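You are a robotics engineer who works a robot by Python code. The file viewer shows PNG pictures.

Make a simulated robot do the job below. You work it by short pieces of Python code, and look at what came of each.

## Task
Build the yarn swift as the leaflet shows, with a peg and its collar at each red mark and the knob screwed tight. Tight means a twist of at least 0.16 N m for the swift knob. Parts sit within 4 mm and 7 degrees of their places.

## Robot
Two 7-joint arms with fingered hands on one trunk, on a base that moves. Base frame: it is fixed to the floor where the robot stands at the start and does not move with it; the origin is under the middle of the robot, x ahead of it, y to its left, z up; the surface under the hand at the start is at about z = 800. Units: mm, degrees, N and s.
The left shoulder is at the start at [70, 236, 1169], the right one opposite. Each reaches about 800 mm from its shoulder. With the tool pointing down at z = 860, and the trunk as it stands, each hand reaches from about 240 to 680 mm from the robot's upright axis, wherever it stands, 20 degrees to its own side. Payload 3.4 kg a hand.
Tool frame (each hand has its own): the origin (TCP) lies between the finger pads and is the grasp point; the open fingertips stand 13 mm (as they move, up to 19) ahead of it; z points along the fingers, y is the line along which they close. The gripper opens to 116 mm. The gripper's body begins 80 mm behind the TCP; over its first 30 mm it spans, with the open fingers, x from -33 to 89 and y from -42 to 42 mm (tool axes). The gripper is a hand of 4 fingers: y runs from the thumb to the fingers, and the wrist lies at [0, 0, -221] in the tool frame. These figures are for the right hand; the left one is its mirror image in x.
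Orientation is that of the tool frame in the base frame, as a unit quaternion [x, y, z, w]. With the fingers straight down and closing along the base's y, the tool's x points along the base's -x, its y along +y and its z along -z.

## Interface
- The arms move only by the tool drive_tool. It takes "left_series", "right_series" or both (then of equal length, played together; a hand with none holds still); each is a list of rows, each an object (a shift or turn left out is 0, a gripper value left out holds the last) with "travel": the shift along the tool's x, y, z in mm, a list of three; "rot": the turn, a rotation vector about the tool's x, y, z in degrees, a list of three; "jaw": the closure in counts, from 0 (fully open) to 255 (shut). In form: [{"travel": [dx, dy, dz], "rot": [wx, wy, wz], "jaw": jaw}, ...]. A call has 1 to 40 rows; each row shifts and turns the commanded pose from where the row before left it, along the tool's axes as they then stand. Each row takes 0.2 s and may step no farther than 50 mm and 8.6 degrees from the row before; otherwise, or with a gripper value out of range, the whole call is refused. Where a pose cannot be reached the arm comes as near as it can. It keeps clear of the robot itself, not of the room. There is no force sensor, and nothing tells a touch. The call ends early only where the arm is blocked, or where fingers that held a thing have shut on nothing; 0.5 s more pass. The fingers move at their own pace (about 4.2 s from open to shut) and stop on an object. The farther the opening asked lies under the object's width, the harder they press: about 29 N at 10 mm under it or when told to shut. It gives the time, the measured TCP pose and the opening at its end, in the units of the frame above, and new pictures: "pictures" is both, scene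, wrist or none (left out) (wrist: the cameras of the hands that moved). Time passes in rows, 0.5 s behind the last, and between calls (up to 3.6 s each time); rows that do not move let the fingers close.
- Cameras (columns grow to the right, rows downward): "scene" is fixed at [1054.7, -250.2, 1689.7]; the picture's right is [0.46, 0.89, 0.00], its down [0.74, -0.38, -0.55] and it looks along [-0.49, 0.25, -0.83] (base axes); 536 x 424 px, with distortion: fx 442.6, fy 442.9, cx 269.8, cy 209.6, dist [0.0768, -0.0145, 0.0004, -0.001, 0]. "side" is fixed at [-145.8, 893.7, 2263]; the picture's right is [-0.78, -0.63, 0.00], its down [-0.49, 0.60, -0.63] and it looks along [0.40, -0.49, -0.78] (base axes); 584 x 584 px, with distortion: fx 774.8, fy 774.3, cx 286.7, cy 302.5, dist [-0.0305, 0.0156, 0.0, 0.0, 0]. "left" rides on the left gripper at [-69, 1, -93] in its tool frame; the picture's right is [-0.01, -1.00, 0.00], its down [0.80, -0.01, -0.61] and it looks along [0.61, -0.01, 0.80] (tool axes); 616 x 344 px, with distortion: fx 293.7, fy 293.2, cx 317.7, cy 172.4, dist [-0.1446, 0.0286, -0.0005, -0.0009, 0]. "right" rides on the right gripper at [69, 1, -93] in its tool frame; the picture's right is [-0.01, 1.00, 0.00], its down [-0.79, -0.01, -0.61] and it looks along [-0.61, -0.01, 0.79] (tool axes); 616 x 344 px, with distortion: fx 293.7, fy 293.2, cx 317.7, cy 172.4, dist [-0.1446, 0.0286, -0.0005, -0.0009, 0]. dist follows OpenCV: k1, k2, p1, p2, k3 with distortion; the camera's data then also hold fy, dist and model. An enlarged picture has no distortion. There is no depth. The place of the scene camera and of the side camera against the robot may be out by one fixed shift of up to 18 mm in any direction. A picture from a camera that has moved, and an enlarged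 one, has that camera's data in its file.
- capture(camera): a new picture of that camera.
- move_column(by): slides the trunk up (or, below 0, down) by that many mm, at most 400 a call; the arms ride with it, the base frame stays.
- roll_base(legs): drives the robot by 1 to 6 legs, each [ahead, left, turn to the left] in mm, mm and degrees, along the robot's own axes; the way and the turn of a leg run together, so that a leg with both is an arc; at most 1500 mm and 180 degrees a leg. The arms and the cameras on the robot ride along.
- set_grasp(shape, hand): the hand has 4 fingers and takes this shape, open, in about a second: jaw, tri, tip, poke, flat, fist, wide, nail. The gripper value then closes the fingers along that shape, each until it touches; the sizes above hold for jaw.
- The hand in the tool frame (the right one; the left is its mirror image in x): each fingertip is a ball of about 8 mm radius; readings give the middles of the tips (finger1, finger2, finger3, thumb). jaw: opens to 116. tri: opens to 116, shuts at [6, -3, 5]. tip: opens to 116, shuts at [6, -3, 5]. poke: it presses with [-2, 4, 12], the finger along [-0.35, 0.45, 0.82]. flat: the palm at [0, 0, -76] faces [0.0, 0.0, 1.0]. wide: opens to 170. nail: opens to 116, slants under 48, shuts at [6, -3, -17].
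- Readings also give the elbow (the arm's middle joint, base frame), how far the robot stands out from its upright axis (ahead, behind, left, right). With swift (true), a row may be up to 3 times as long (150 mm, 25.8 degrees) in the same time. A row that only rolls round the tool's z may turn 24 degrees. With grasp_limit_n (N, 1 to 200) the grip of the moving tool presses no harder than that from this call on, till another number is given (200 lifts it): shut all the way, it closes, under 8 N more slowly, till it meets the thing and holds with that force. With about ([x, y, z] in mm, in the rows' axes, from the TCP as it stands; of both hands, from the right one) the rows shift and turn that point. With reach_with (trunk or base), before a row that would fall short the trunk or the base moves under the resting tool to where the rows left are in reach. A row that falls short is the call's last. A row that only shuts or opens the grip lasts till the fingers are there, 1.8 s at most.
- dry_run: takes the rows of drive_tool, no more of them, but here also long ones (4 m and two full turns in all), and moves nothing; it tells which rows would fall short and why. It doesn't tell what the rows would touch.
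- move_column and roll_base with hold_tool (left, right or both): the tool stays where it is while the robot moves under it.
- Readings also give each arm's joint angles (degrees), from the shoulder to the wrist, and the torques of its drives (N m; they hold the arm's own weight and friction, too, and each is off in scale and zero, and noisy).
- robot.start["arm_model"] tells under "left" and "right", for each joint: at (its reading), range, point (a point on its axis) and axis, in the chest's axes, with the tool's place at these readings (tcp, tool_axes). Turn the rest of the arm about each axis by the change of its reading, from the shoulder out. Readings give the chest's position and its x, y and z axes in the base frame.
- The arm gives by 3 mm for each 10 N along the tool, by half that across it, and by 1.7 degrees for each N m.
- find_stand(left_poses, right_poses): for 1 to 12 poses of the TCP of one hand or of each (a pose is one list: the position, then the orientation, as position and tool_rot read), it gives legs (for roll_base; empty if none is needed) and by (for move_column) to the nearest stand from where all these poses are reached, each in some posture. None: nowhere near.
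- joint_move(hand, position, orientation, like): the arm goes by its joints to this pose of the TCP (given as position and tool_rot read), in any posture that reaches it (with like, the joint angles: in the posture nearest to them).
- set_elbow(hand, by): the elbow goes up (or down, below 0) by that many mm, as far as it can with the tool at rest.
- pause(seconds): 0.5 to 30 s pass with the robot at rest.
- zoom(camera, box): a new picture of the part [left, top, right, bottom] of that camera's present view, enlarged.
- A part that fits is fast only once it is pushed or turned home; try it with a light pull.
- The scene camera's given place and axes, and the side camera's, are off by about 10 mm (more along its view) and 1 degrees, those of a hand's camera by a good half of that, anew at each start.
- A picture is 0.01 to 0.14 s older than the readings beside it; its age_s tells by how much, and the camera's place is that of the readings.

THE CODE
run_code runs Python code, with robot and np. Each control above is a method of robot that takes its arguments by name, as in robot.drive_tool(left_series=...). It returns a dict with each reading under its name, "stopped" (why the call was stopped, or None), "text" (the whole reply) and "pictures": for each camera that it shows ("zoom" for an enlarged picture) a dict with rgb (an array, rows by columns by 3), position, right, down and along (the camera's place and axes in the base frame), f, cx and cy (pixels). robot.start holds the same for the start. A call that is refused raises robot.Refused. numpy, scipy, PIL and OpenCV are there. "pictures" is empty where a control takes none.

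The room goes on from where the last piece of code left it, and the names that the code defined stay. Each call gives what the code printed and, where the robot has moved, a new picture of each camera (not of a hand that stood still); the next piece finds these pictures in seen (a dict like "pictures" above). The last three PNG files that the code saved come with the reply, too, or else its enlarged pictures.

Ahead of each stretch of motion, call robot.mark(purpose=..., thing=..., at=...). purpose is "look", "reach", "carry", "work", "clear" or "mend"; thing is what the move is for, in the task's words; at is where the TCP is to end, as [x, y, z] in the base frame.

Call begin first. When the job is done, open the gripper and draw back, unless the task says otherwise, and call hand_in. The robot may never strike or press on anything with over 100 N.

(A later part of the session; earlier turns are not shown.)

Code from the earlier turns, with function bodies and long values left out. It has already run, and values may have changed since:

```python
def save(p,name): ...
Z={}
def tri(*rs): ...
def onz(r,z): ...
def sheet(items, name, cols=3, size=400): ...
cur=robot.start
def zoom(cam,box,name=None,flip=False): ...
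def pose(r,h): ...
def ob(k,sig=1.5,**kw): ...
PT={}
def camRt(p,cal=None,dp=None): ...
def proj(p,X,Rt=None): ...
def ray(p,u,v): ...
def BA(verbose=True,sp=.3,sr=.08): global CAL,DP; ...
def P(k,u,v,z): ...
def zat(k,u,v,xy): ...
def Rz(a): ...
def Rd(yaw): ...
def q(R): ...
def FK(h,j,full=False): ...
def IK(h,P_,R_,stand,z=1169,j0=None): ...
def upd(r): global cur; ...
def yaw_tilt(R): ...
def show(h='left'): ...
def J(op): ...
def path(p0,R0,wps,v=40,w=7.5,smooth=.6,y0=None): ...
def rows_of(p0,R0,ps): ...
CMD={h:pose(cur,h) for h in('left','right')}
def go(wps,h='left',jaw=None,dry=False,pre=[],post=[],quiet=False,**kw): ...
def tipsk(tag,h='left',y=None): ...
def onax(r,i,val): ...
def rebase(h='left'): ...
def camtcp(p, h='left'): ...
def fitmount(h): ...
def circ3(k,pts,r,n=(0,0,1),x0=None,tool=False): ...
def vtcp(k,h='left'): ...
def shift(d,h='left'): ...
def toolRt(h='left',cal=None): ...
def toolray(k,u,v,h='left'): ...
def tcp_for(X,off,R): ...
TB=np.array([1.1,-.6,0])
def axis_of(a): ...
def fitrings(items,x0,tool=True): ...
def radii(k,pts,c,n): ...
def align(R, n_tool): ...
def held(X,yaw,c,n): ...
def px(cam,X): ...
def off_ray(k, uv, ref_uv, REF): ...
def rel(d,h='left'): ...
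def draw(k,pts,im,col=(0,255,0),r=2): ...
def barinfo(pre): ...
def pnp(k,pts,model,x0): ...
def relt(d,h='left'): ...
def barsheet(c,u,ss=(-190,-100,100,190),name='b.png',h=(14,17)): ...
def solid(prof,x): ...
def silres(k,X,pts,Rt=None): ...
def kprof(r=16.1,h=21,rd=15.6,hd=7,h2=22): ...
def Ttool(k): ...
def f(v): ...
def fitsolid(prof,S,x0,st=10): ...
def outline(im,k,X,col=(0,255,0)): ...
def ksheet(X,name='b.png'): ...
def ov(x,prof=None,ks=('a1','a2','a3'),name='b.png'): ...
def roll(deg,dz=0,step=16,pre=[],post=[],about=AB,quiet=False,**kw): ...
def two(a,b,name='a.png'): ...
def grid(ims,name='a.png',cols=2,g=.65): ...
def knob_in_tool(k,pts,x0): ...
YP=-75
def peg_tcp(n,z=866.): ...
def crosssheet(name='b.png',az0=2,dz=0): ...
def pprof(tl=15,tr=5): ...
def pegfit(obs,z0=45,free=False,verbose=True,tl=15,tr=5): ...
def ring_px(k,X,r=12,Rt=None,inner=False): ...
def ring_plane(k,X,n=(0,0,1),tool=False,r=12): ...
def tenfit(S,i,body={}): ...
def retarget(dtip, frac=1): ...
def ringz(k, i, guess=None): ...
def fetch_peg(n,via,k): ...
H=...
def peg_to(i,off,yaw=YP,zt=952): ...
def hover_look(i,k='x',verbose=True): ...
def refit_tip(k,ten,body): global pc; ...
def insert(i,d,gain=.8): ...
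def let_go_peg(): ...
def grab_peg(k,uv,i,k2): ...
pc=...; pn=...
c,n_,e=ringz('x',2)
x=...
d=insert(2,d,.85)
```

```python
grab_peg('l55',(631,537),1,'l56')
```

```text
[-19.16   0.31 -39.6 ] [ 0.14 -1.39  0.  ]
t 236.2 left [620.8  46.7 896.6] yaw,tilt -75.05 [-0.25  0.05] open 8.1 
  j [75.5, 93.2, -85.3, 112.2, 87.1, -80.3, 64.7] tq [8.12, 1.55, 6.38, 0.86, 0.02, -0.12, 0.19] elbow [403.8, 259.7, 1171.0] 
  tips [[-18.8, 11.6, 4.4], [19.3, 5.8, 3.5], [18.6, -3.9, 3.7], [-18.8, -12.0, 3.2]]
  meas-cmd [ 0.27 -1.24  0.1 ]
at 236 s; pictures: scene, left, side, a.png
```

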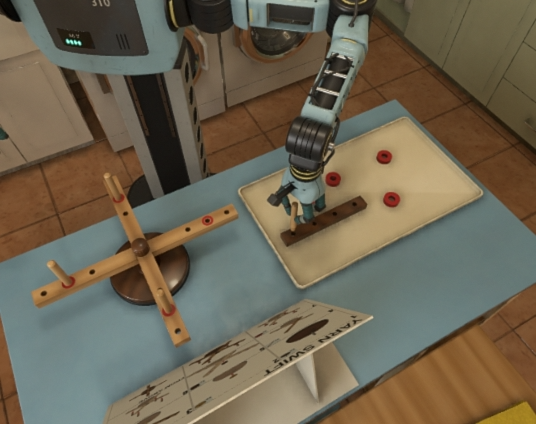

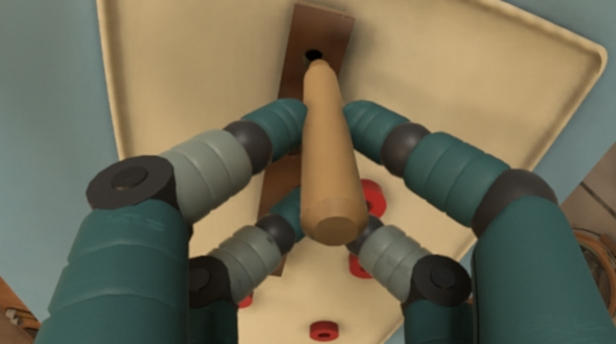

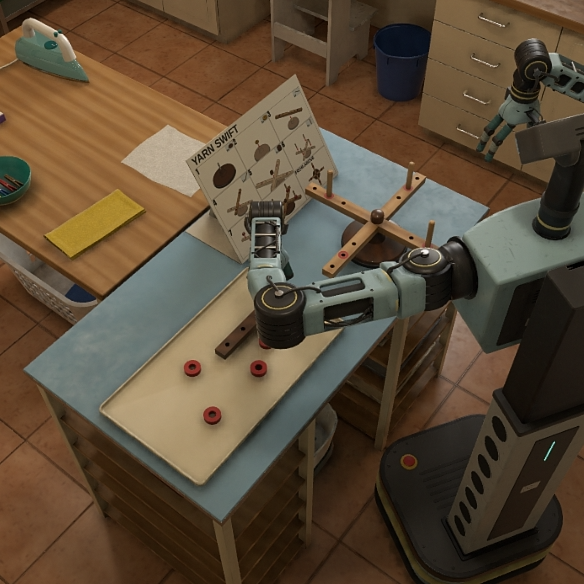

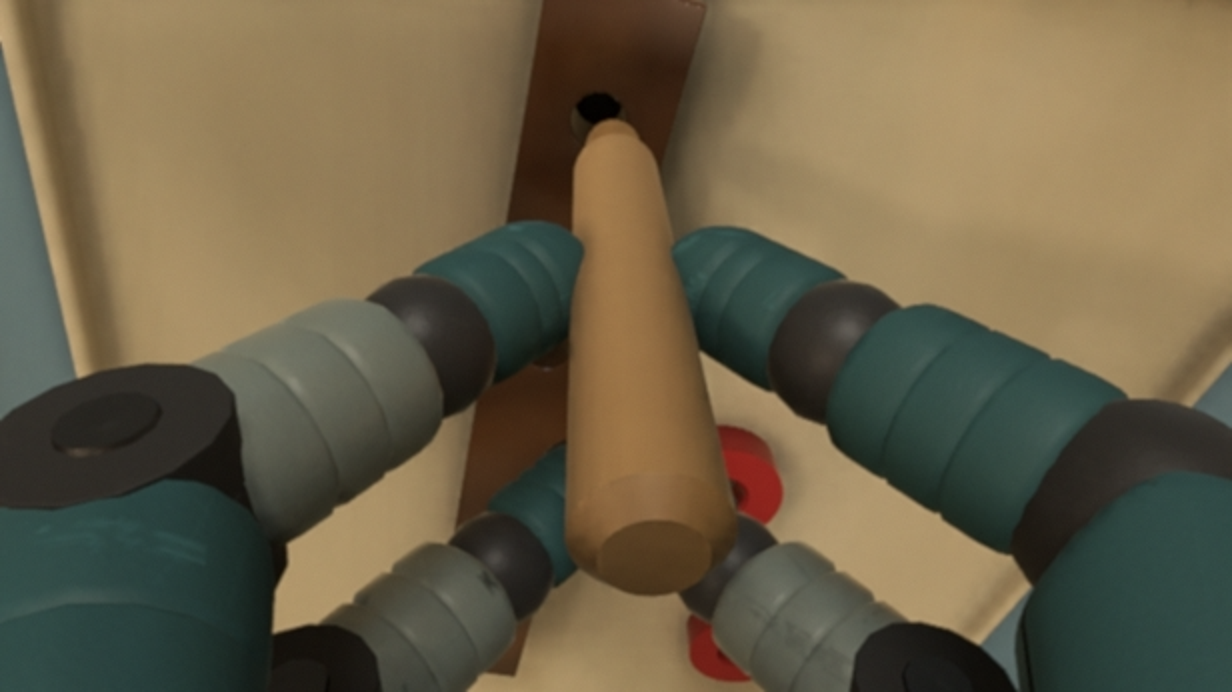

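```python
pc,pn=pegfit([('l56','body',[(574,175),(572,220),(569,345),(567,420),(566,480),(566,530),(595,577),(655,596),(710,573),(737,525),(726,470),(703,365),(669,220),(658,172),(613,134)]),('l56','ten',[(612,119),(588,135),(638,135)]),('l56','topc',(655,556))])
print(pc,pn)
print(peg_to(1,[.8,-.8,-.5]))
```

```text
shoulder [-18.33  -0.32  43.27] axis [-0.01  0.02  1.  ] tilt [-1.15  0.36] rest [-0.   -0.    0.    0.    0.03] 
 sd [0.12 0.07 0.22 0.06 0.16 1.   1.   1.   0.05 0.05] 
 res [ 0.1  0.8  0.6  0.7  0.2 -1.   0.1 -0.4  1.5 -0.9 -0.5  0.6  0.2  0.3 -1.9  0.3  0.3  0.7 -0.5  1.8 -0.  -0.   0.   0.1  0.5]
[-18.33  -0.32  43.27] [-0.01  0.02  1.  ]
[(array([618.45,  47.9 , 980.39]), array([[-0.26,  0.97, -0.02],
       [ 0.97,  0.26,  0.  ],
       [ 0.01, -0.02, -1.  ]]), 28), (array([592.17, -15.69, 995.39]), array([[-0.26,  0.97, -0.02],
       [ 0.97,  0.26,  0.  ],
       [ 0.01, -0.02, -1.  ]])), (array([554.65, -97.2 , 995.39]), array([[-0.26,  0.97, -0.02],
       [ 0.97,  0.26,  0.  ],
       [ 0.01, -0.02, -1.  ]])), (array([ 544.2 , -119.91,  975.39]), array([[-0.26,  0.97, -0.02],
       [ 0.97,  0.26,  0.  ],
       [ 0.01, -0.02, -1.  ]]), 22), (array([ 544.2 , -119.91,  953.47]), array([[-0.26,  0.97, -0.02],
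       [ 0.97,  0.26,  0.  ],
       [ 0.01, -0.02, -1.  ]]), 8)]
at 236 s; pictures: none, as the robot has not moved
```

```python
robot.mark(purpose='carry',thing='peg',at=[544,-120,931])
go(peg_to(1,[.8,-.8,-.5]),smooth=1,post=[{}]); d=hover_look(1)
```

```text
t 239.7 left [ 543.7 -121.3  955. ] yaw,tilt -75.05 [0.01 1.15] open 8.1 
  j [81.0, 68.9, -79.0, 122.1, 89.7, -94.0, 98.4] tq [10.36, 0.7, 5.65, 1.2, -0.03, 0.08, 0.16] elbow [484.3, 176.3, 1156.9] 
  tips [[-18.8, 11.6, 4.4], [19.3, 5.8, 3.5], [18.6, -3.9, 3.7], [-18.8, -12.0, 3.2]]
  meas-cmd [-0.5  -1.39  1.53]
hole minus tip [ 0.29  1.26 -7.99] 66 0.02 peg axis [ 0. -0. -1.]
at 240 s; pictures: scene, left, side, c.png
```

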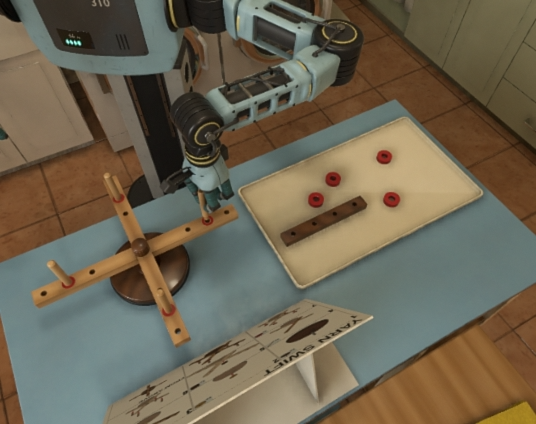

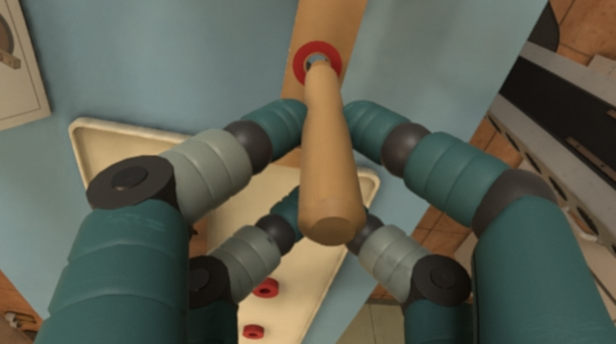

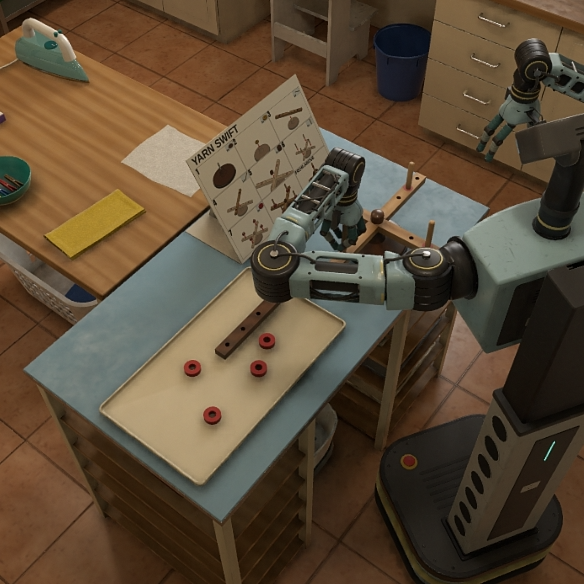

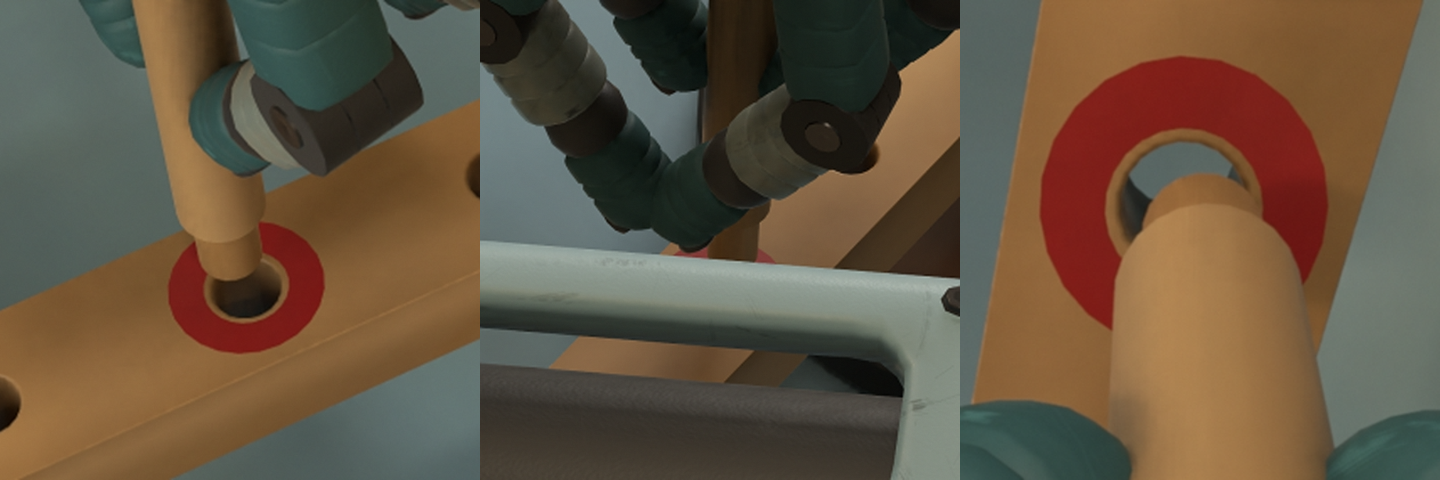

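```python
pc_old=pc.copy()
refit_tip('a3',[(187,211),(200,188),(244,173),(285,188),(300,211)],[(154,285),(151,380),(339,265),(359,380),(243,205)])
c,_,_=ringz('x',1); d=pose(cur,'left')[1]@(c-pc-15.7*pn); print(d)
```

```text
tip shift [  1.23 -74.45] [ 0.4   1.3   0.34 -0.92 -2.   -3.37 -4.32  2.3   3.09  0.91]
[-71.31 -19.14  -6.56]
at 240 s; pictures: none, as the robot has not moved
```

```python
pc=pc_old.copy()
A=lambda l:[(u+960,v) for u,v in l]
refit_tip('a3',A([(187,211),(200,188),(244,173),(285,188),(300,211)]),A([(154,285),(151,380),(339,265),(359,380),(243,205)]))
c,_,_=ringz('x',1); d=pose(cur,'left')[1]@(c-pc-15.7*pn); print(d)
```

```text
tip shift [0.37 0.61] [-0.14  0.06 -0.08  0.12  0.14  0.1   0.15  0.11 -0.26 -0.07]
[ 0.98  1.06 -8.  ]
at 240 s; pictures: none, as the robot has not moved
```

```python
d=insert(1,d,.85)
```

```text
hole minus tip [ 0.54 -0.22  3.93] 67 0.03 peg axis [ 0. -0. -1.]
t 242.5 left [ 545.7 -120.3  927.1] yaw,tilt -75.05 [-0.15  1.12] open 8.1 
  j [77.8, 69.2, -80.7, 122.0, 86.3, -90.5, 97.9] tq [10.51, 0.85, 5.49, 1.12, 0.0, 0.06, 0.13] elbow [479.7, 178.3, 1148.8] 
  tips [[-18.8, 11.6, 4.4], [19.3, 5.8, 3.5], [18.6, -3.9, 3.7], [-18.8, -12.0, 3.2]]
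  meas-cmd [ 0.67 -1.29  0.7 ]
hole minus tip [ 0.39 -0.23 15.9 ] 66 0.03 peg axis [ 0. -0. -1.]
at 243 s; pictures: scene, left, side, c.png
```

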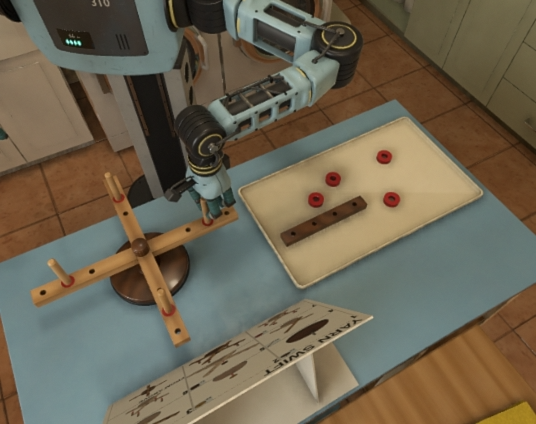

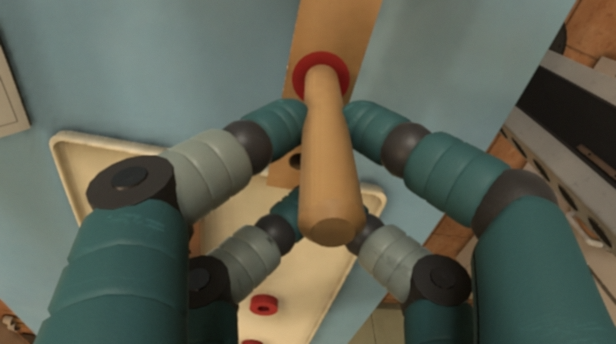

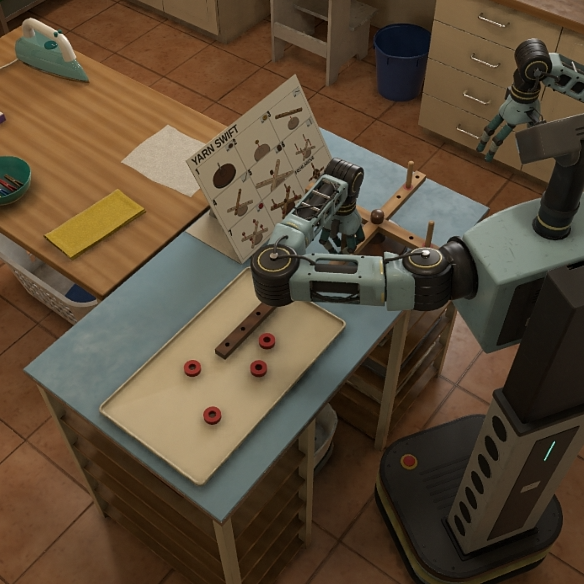

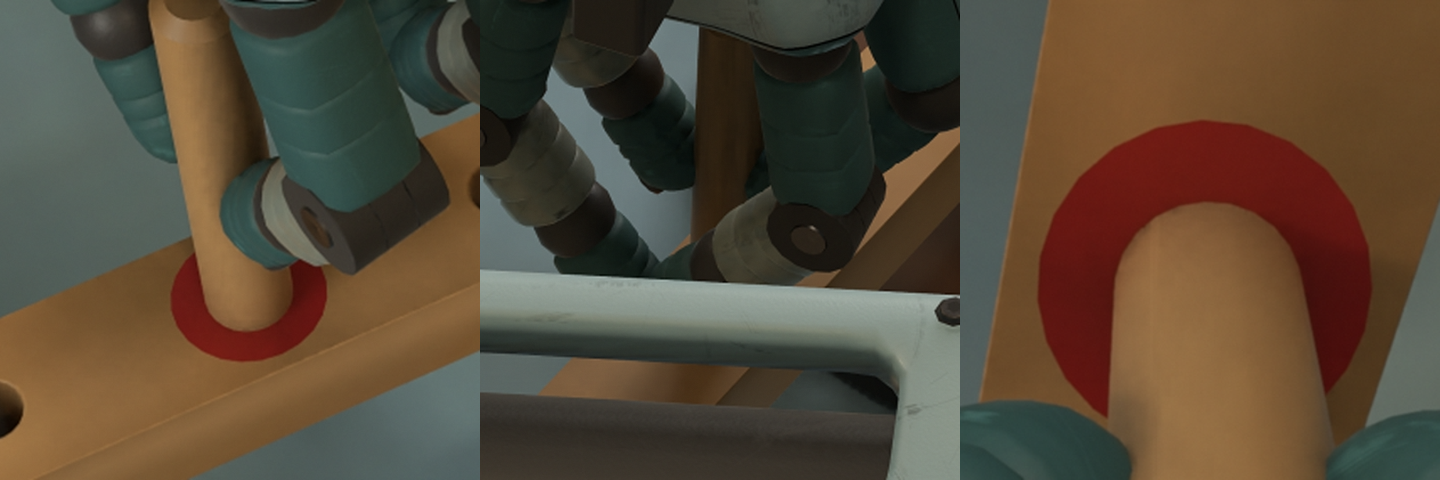

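```python
items=[]
for i in range(1,5):
    X=np.array([*PT['c%d'%i][:2],812]); items+=[('g%d'%i,'scene',px('scene',X),14)]
for i in range(1,5):
    X=np.array([*PT['c%d'%i][:2],812]); items+=[('h%d'%i,'side',px('side',X),16)]
sheet(items,'c.png',4,360)
Z['t1']=zoom('scene',[275,170,385,255],'t1.png')
print({k:PT[k] for k in PT})
```

```text
{'F1': array([311.06, 126.04,  -0.  ]), 'F2': array([ 322.98, -220.35,   -0.  ]), 'F3': array([-400.46, 1143.28,    0.  ]), 'F4': array([-375.63,  445.59,    0.  ]), 'L0': array([481.09, 190.95, 814.73]), 'L1': array([477.85, 291.09, 824.73]), 'L2': array([476.  , 336.21, 824.74]), 'L3': array([474.68, 381.13, 824.74]), 'Lm1': array([484.56,  91.04, 824.73]), 'Lm2': array([486.09,  46.09, 824.74]), 'Lm3': array([487.7 ,   0.89, 824.73]), 'T1': array([353.93, 512.99, 795.48]), 'T2': array([ 392.5 , -588.75,  795.37]), 'T3': array([949.03, 532.61, 795.43]), 'U1': array([715.52, 348.37, 824.72]), 'U2': array([713.89, 393.5 , 824.75]), 'U3': array([712.7 , 438.31, 824.72]), 'Um1': array([721.58, 148.37, 824.73]), 'Um2': array([723.14, 103.32, 824.74]), 'Um3': array([724.76,  58.23, 824.72]), 'btn': array([136.99, 119.64, 245.38]), 'c1': array([526.96, 350.73, 816.63]), 'c2': array([644.63, 290.09, 816.63]), 'c3': array([527.88, 196.83, 816.61]), 'c4': array([563.71, 127.25, 816.62]), 'led': array([ 136.67, -122.93,  241.76]), 'lf1': array([ 427.25,  314.23, 1103.24]), 'lf2': array([ 389.56,  314.23, 1103.06]), 'lf3': array([ 389.47,  181.77, 1103.01]), 'lf4': array([ 427.34,  181.78, 1103.18]), 'p1': array([627.83,  29.61, 905.98]), 'p2': array([625.92,  85.75, 905.96]), 'p3': array([623.97, 141.59, 905.97]), 'p4': array([621.96, 197.42, 905.97]), 'pin': array([ 555.01, -284.99,  902.18]), 'rf1': array([ 391.83,  -91.45, 1101.72]), 'rf2':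 array([ 429.51,  -91.48, 1101.18]), 'rf3': array([ 429.62, -223.63, 1101.41]), 'rf4': array([ 392.  , -223.82, 1101.46]), 'sh': array([ 555.01, -284.99,  859.61]), 'washer': array([476.63, 442.17, 812.79]), 'U0': array([718.04, 248.39, 824.95]), 'lg1': array([ 599.  ,  -85.97, 1102.76]), 'lg2': array([ 566.44,  -66.93, 1102.72]), 'lg3': array([ 499.49, -181.14, 1102.79]), 'lg4': array([ 531.98, -200.38, 1102.75]), 'rg1': array([ 363.3 , -417.43, 1100.7 ]), 'rg2': array([ 396.24, -436.45, 1100.4 ]), 'lh1': array([459.05, 419.97, 858.01]), 'lh2': array([497.29, 421.04, 857.74]), 'lh3': array([495.3 , 466.85, 857.77]), 'lh4': array([457.52, 465.91, 857.94])}
at 243 s; pictures: c.png, t1.png
```

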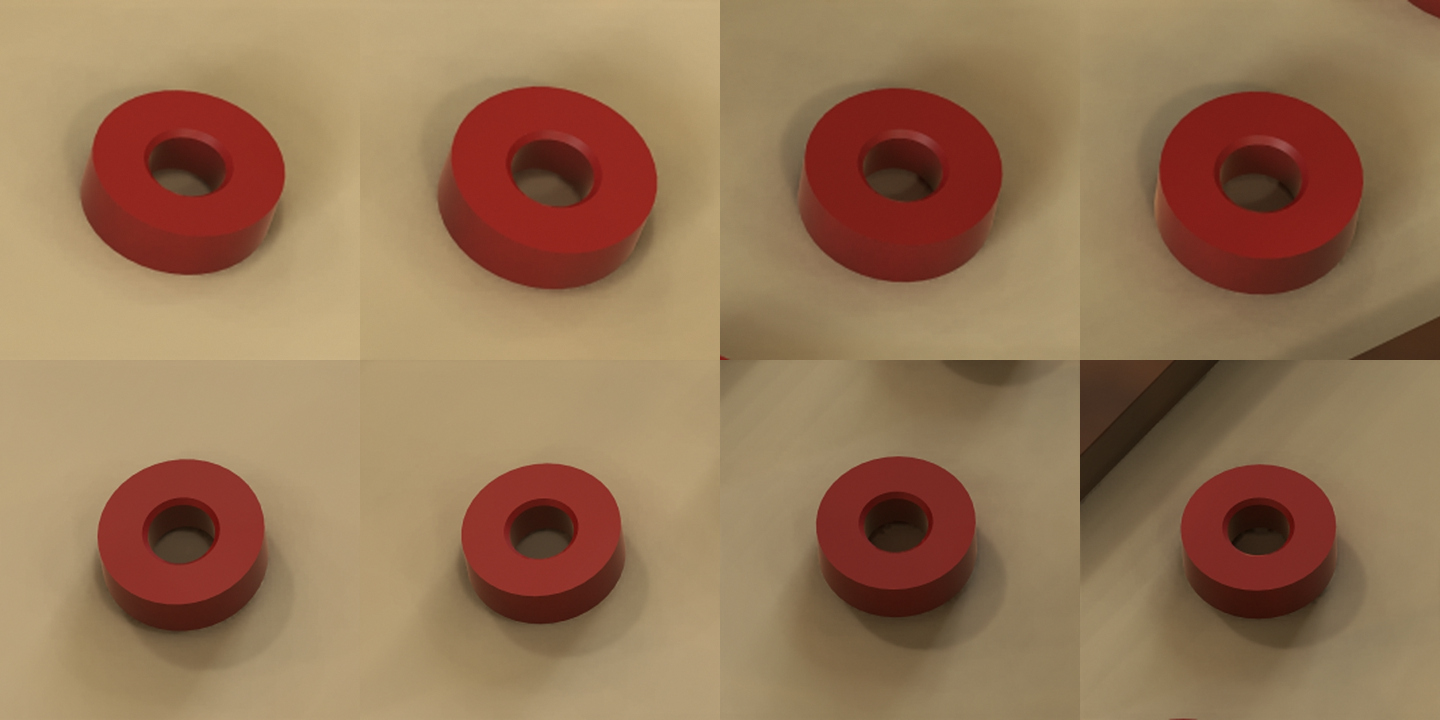

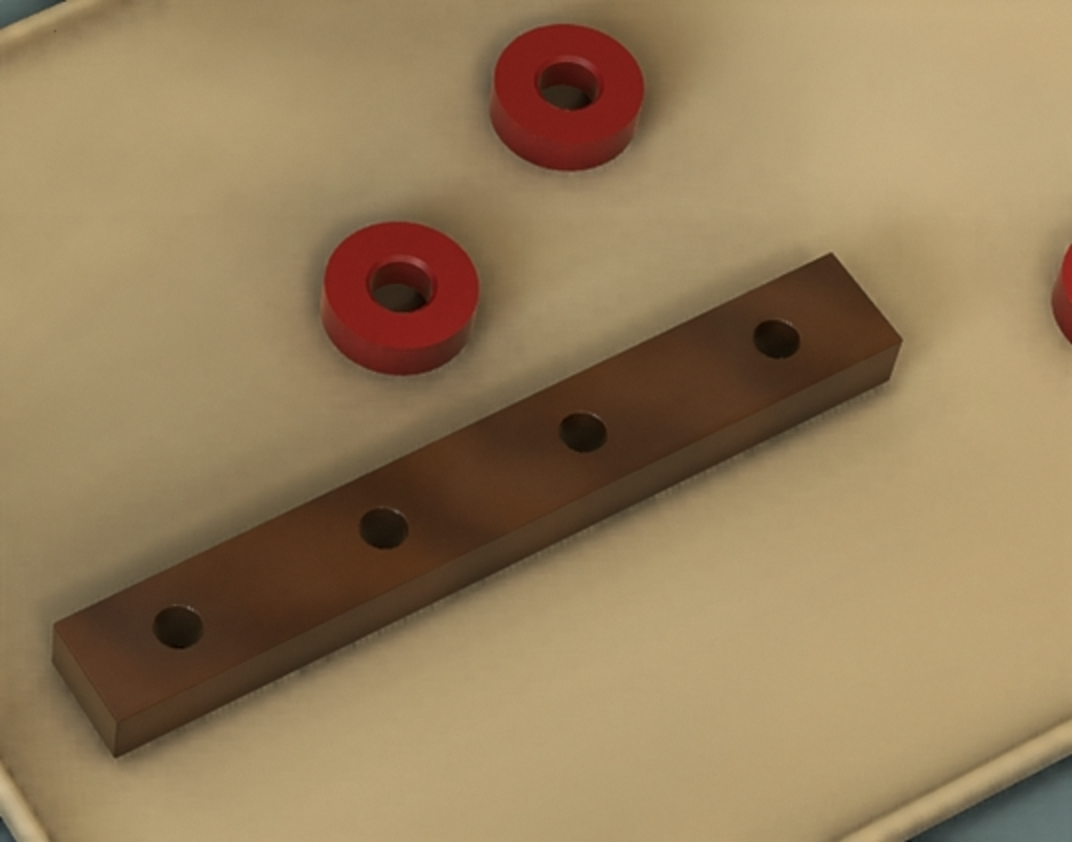

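```python
cs={1:((189,163),(181,532)),2:((554,169),(541.5,530)),3:((904,165),(896,523)),4:((1261,175),(1258.5,527.5))}
for i,(a,b) in cs.items(): print(i,tri(ray('g%d'%i,*a),ray('h%d'%i,*b)))
for uv in [(54,626),(832,253),(902,340),(119,722)]: print(P('t1',*uv,821))
print('hole',np.linalg.norm(P('h3',865,525,815.5)-P('h3',928,525,815.5)),'cham',np.linalg.norm(P('h3',859,523,816.6)-P('h3',933,523,816.6)),'outer',np.linalg.norm(P('h3',816,523,816.6)-P('h3',976,523,816.6)))
Z['t2']=zoom('side',[180,70,380,270],'t2.png')
```

```text
1 (array([526.89, 350.98, 816.24]), [np.float64(0.2), np.float64(0.2)])
2 (array([644.5 , 290.35, 816.22]), [np.float64(0.2), np.float64(0.2)])
3 (array([528.82, 196.68, 816.3 ]), [np.float64(0.3), np.float64(0.3)])
4 (array([563.78, 127.19, 815.98]), [np.float64(0.2), np.float64(0.2)])
[613.92   4.53 821.  ]
[605.81 224.7  821.  ]
[635.2  225.64 821.  ]
[643.14   6.04 821.  ]
hole 15.055210093160325 cham 17.67411687983267 outer 38.21430730699709
at 243 s; pictures: t2.png
```

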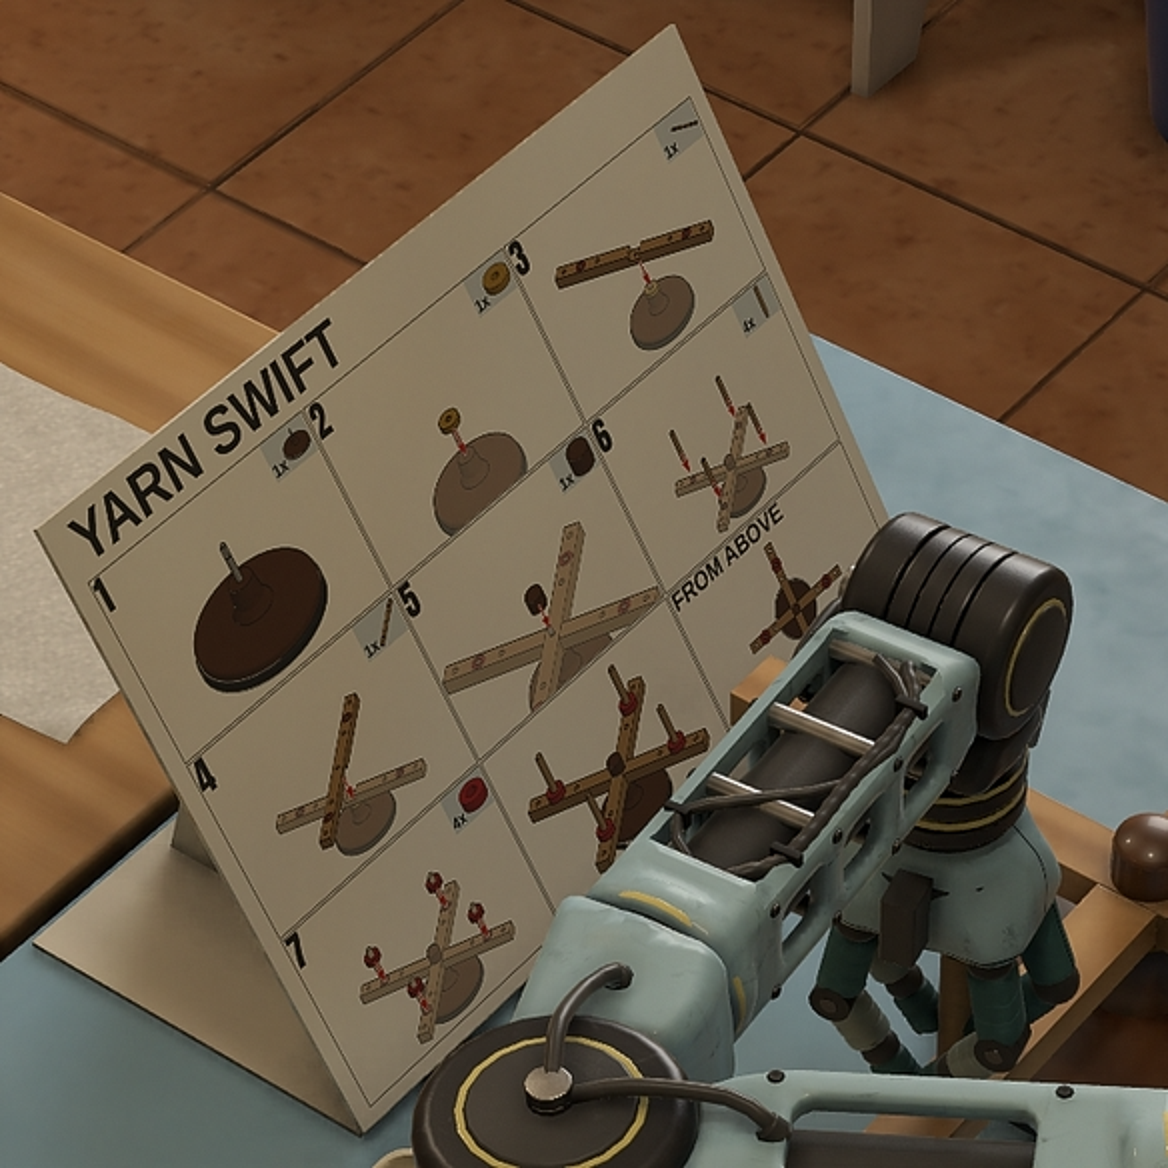

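```python
C={1:np.array([526.9,350.9,816.5]),2:np.array([644.55,290.2,816.5]),3:np.array([528.8,196.7,816.5]),4:np.array([563.75,127.2,816.5])}
let_go_peg()
go([rel([-10,40,12])+(18,),([531,0,940],YP),([529,170,880],YP),([*C[3][:2]+[0,.7],860],YP,25),([*C[3][:2]+[0,.7],838],YP,12)],jaw={4:J(38)},dry=True,smooth=1)
w0=rel([-10,40,12])
robot.mark(purpose='clear',thing='peg',at=list(w0[0]))
go([w0+(16,)],quiet=True)
robot.mark(purpose='reach',thing='collar',at=[*C[3][:2],820])
go([([531,0,940],YP),([529,170,880],YP),([*C[3][:2]+[0,.7],860],YP,25),([*C[3][:2]+[0,.7],838],YP,12)],jaw=J(38),smooth=1,post=[{}])
X=C[3]+[0,0,8]
sheet([('a1','scene',px('scene',X),24),('a2','side',px('side',X),26),('a3','left',(318,150),90)],'c.png',3,480)
```

```text
15 every row is in reach
left fingertips at the last pose, as now bent (base frame): [[554.0, 184.0, 832.0], [544.0, 221.0, 832.0], [501.0, 209.0, 832.0], [511.0, 172.0, 833.0]]
t 248.4 left [528.3 196.6 837.1] yaw,tilt -74.79 [0.16 0.02] open 38.4 
  j [71.4, 121.2, -100.9, 119.5, 84.8, -61.9, 44.2] tq [0.11, 2.42, 5.31, 1.08, 0.01, -0.07, 0.2] elbow [279.0, 298.8, 1201.7] 
  tips [[-18.8, 26.7, 5.4], [18.8, 26.4, 5.0], [19.2, -27.3, 5.0], [-19.1, -27.4, 3.7]]
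  meas-cmd [-0.5 -0.8 -0.9]
at 248 s; pictures: scene, left, side, c.png
```

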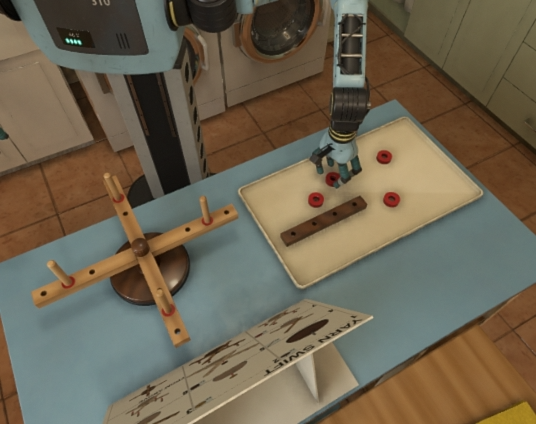

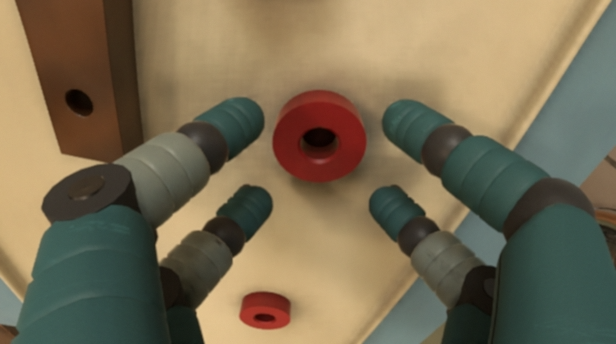

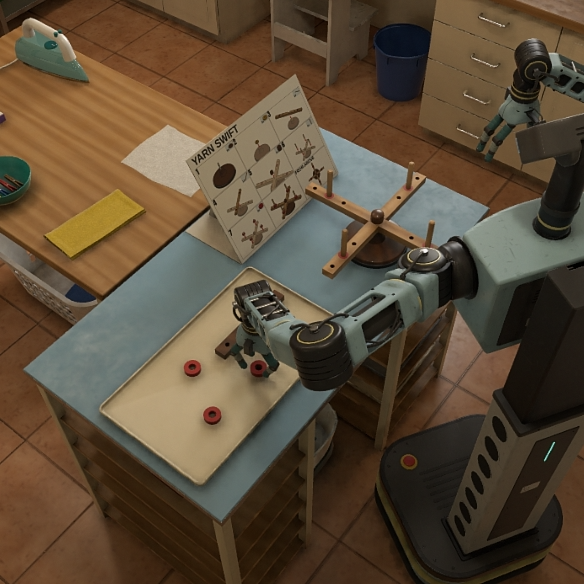

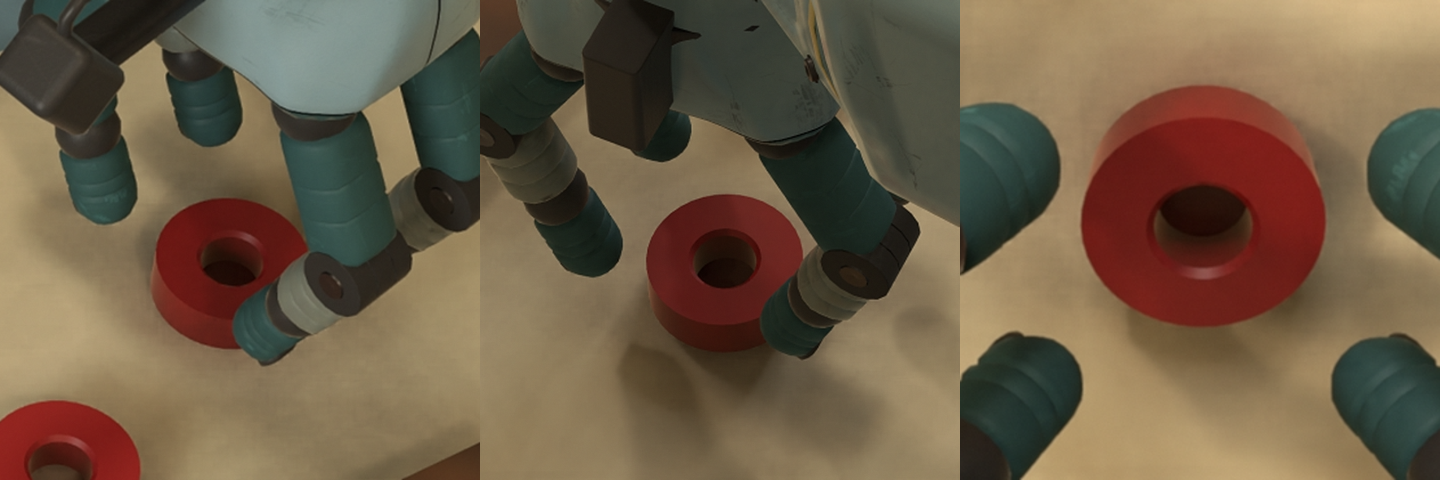

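```python
x,n,res=fitrings([('a3',[(1203,117),(1081,220),(1326,220),(1203,327),(1120,143),(1287,143),(1115,296),(1292,296)],19,0),('a3',[(1146,228),(1260,228),(1203,279)],8.84,0)],[0,0,21,0,0])
print(x[:3]-TB,n,res)
P_,R=pose(cur,'left'); print('by reading',R.T@(C[3]-P_))
crosssheet('b.png',2,85)
```

```text
[-0.45  0.63 19.92] [ 0.   -0.02  1.  ] [-0.12 -0.13 -0.09 -0.12  0.11  0.15  0.08  0.09  0.03 -0.05  0.05]
by reading [-0.09  0.5  20.6 ]
at 248 s; pictures: b.png
```

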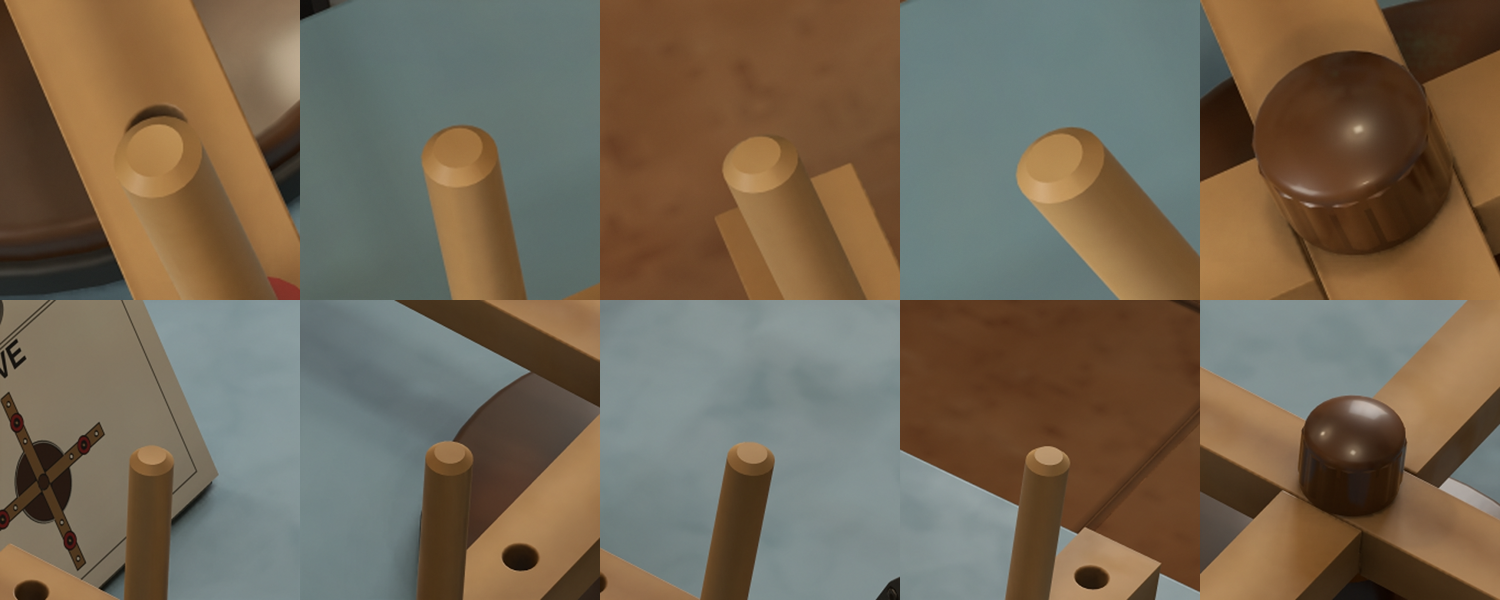

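```python
T={}
for i,(a,b) in enumerate([((154,150),(152,455)),((458.5,149),(450,452.5)),((757.5,155),(751.5,452)),((1054,158),(1048.5,456))]):
    r_=tri(ray('e%d'%i,*a),ray('f%d'%i,*b)); T[i]=r_[0]; print(i,r_,H[i])
go([rel([.4,0,-17.7])],v=6,post=[{}],quiet=True)
go([],post=[{'jaw':255},{}],grasp_limit_n=12)
def csheet(X,h=20,cu=(318,170),ch=90):
    sheet([('a1','scene',px('scene',X),h),('a2','side',px('side',X),h*1.1),('a3','left',cu,ch)],'c.png',3,480)
csheet(C[3])
```

```text
0 (array([ 699.37, -279.45,  971.23]), [np.float64(0.1), np.float64(0.1)]) [ 699.96 -279.63  886.9 ]
1 (array([ 549.2 , -139.27,  971.5 ]), [np.float64(0.3), np.float64(0.3)]) [ 549.38 -139.36  887.58]
2 (array([ 409.47, -289.8 ,  971.88]), [np.float64(0.2), np.float64(0.2)]) [ 409.87 -289.55  888.04]
3 (array([ 559.66, -430.16,  971.13]), [np.float64(0.1), np.float64(0.1)]) [ 558.88 -429.92  887.04]
t 251.6 left [527.6 195.3 820.1] yaw,tilt -74.79 [0.16 0.02] open 18.2 
  j [70.6, 119.2, -103.4, 118.0, 83.6, -58.8, 44.9] tq [0.55, 2.11, 5.03, 0.97, -0.01, 0.04, 0.15] elbow [289.6, 299.9, 1202.9] 
  tips [[-18.9, 12.7, 4.5], [18.5, 13.9, 2.6], [18.8, -17.2, 4.6], [-19.2, -14.7, 2.8]]
  meas-cmd [-1.6 -2.1 -0.2]
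at 252 s; pictures: scene, left, side, c.png
```

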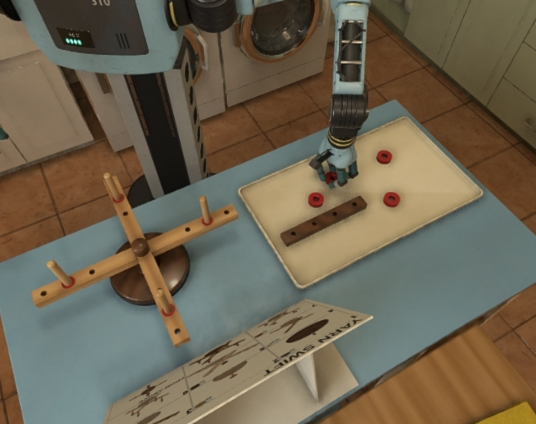

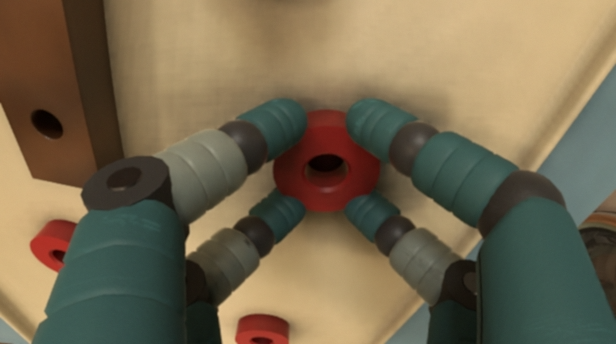

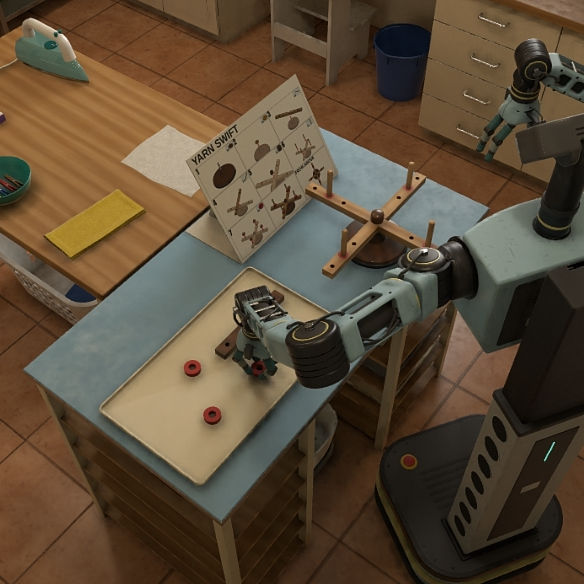

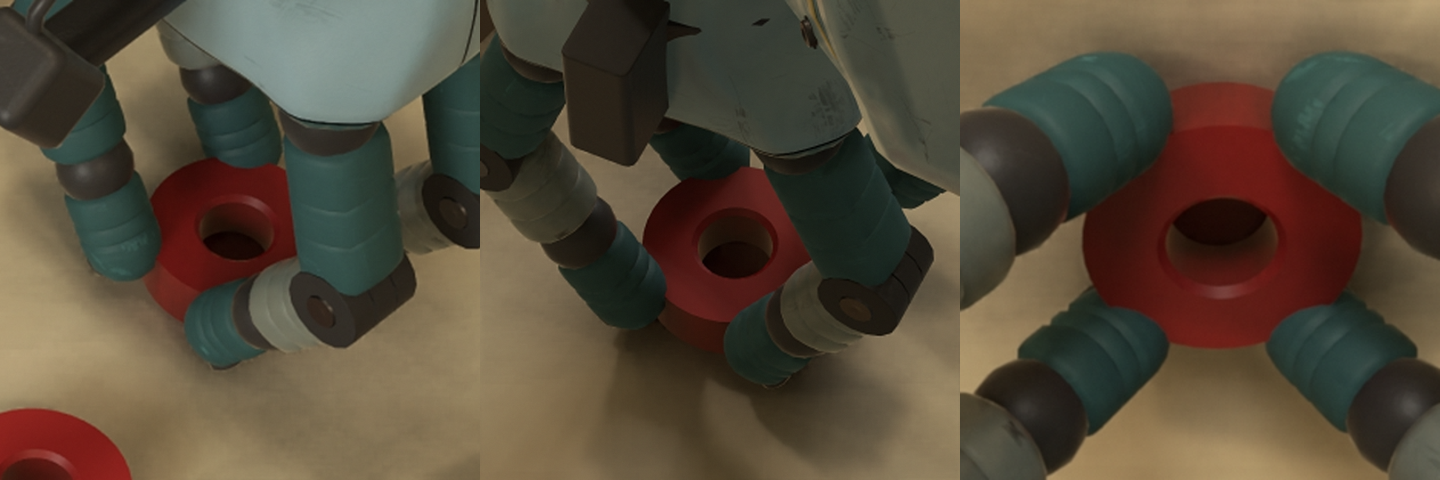

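```python
x,n,res=fitrings([('a3',[(1222,125),(1083,240),(1362,238),(1222,348),(1180,342),(1262,342),(1092,282),(1352,282)],19,0),('a3',[(1157,245),(1288,245),(1222,299)],8.84,0)],[0,0,3,0,0])
print(x[:3]-TB,n,res)
robot.mark(purpose='carry',thing='collar',at=[*T[3][:2],903])
go([rel([0,0,32])],v=8)
csheet(C[3]+[0,0,32])
```

```text
[-0.23 -1.67  1.77] [-0.02 -0.02  1.  ] [ 0.13 -0.17 -0.21  0.08 -0.17 -0.17  0.17  0.18  0.02  0.06  0.24]
t 253.3 left [528.4 197.3 850.7] yaw,tilt -74.79 [0.16 0.02] open 18.1 
  j [72.2, 122.8, -98.8, 120.5, 86.0, -64.7, 43.3] tq [-0.43, 2.29, 5.41, 1.13, -0.07, 0.09, 0.17] elbow [273.3, 299.8, 1205.6] 
  tips [[-18.9, 12.7, 4.5], [18.5, 13.9, 2.6], [18.8, -17.2, 4.6], [-19.2, -14.7, 2.8]]
  meas-cmd [-0.8 -0.1 -1.6]
at 253 s; pictures: scene, left, side, c.png
```

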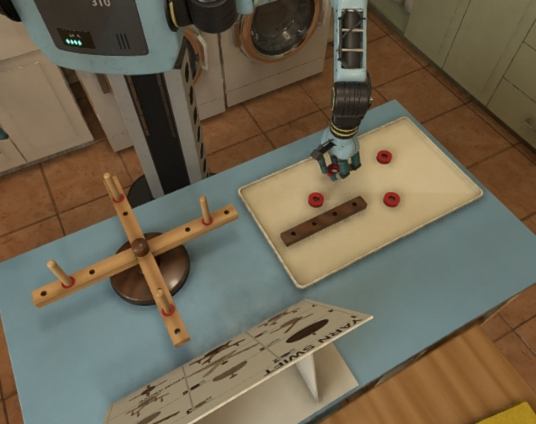

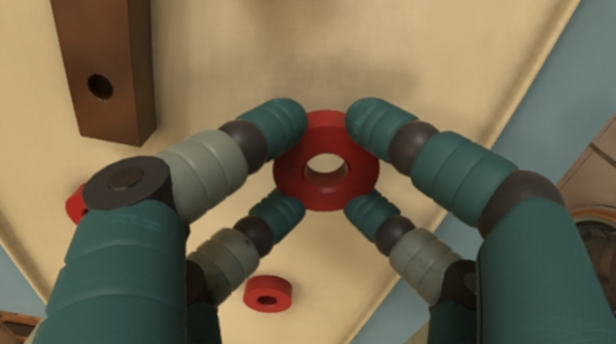

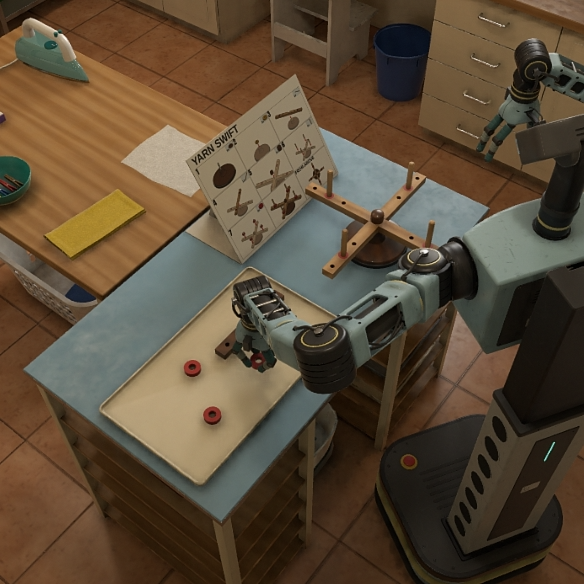

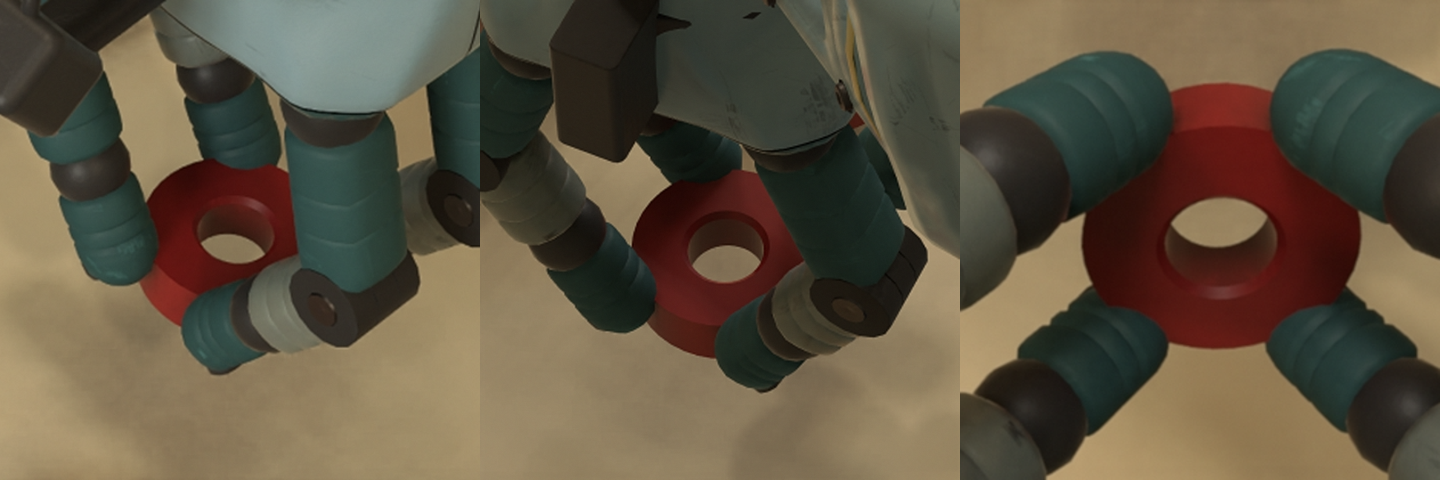

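```python
cc=np.array([-.2,-1.6,14.0])  # collar's bottom centre in the tool frame
def collar_to(i,off,yaw=YP,zt=1010):
    h=T[i]-np.array(off)-Rd(yaw)@cc; p0=CMD['left'][0]; u=(h-p0)[:2]; L=np.linalg.norm(u); u/=L
    s1=min((p0[1]+50)/-u[1],L-45)
    return [([*(p0[:2]+u*25),p0[2]+45],YP,28),([*(p0[:2]+u*s1),zt],YP),([*(h[:2]-u*25),zt],yaw),(h+[0,0,16],yaw,20),(h+[0,0,6],yaw,8)]
for i in range(4): go(collar_to(i,[0,-.8,0])+[(T[i]+[0,0,-68],YP)],dry=True,smooth=1)
```

```text
21 every row is in reach
left fingertips at the last pose, as now bent (base frame): [[717.0, -295.0, 899.0], [708.0, -258.0, 900.0], [678.0, -266.0, 899.0], [690.0, -302.0, 900.0]]
17 every row is in reach
left fingertips at the last pose, as now bent (base frame): [[567.0, -155.0, 899.0], [558.0, -118.0, 900.0], [528.0, -126.0, 899.0], [540.0, -162.0, 900.0]]
21 every row is in reach
left fingertips at the last pose, as now bent (base frame): [[428.0, -306.0, 899.0], [419.0, -269.0, 900.0], [389.0, -277.0, 899.0], [401.0, -314.0, 900.0]]
24 every row is in reach
left fingertips at the last pose, as now bent (base frame): [[578.0, -446.0, 899.0], [569.0, -409.0, 900.0], [539.0, -417.0, 899.0], [551.0, -453.0, 900.0]]
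at 253 s; pictures: scene, side
```

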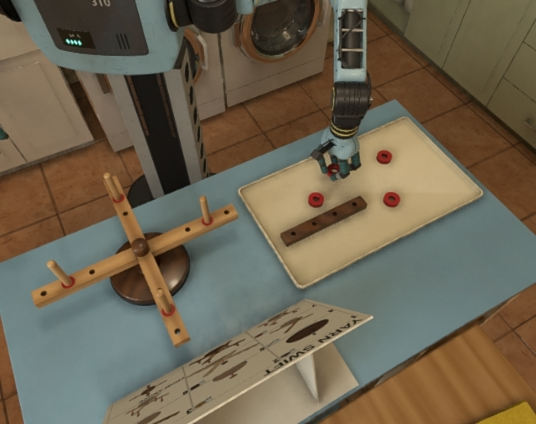

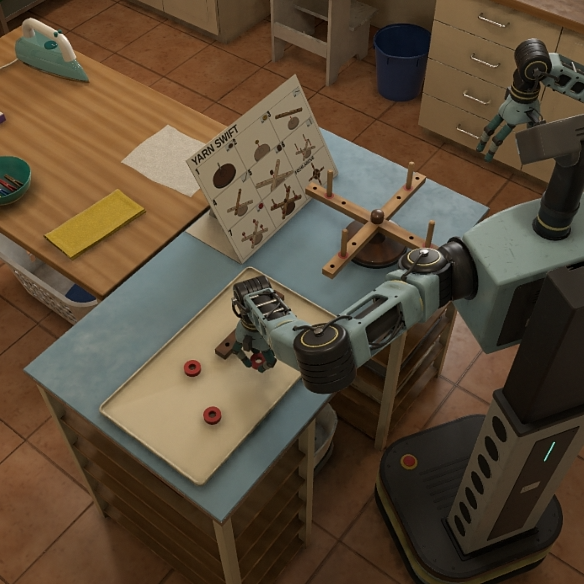

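```python
go(collar_to(3,[0,-.8,0]),smooth=1,post=[{}])
csheet(T[3]+[0,0,8],18,(322,152),75)
```

```text
t 259.5 left [ 562.  -428.4  991.2] yaw,tilt -74.89 [ 0.02 -0.16] open 17.7 
  j [89.9, -0.6, -78.8, 48.1, 82.2, -97.9, 93.6] tq [19.24, -0.28, 4.13, 1.41, -0.03, 0.01, 0.12] elbow [473.0, -135.8, 1174.1] 
  tips [[-18.9, 12.7, 4.5], [18.4, 14.1, 4.0], [18.3, -16.0, 4.4], [-19.2, -14.7, 2.8]]
  meas-cmd [0.85 0.35 0.07]
at 260 s; pictures: scene, left, side, c.png
```

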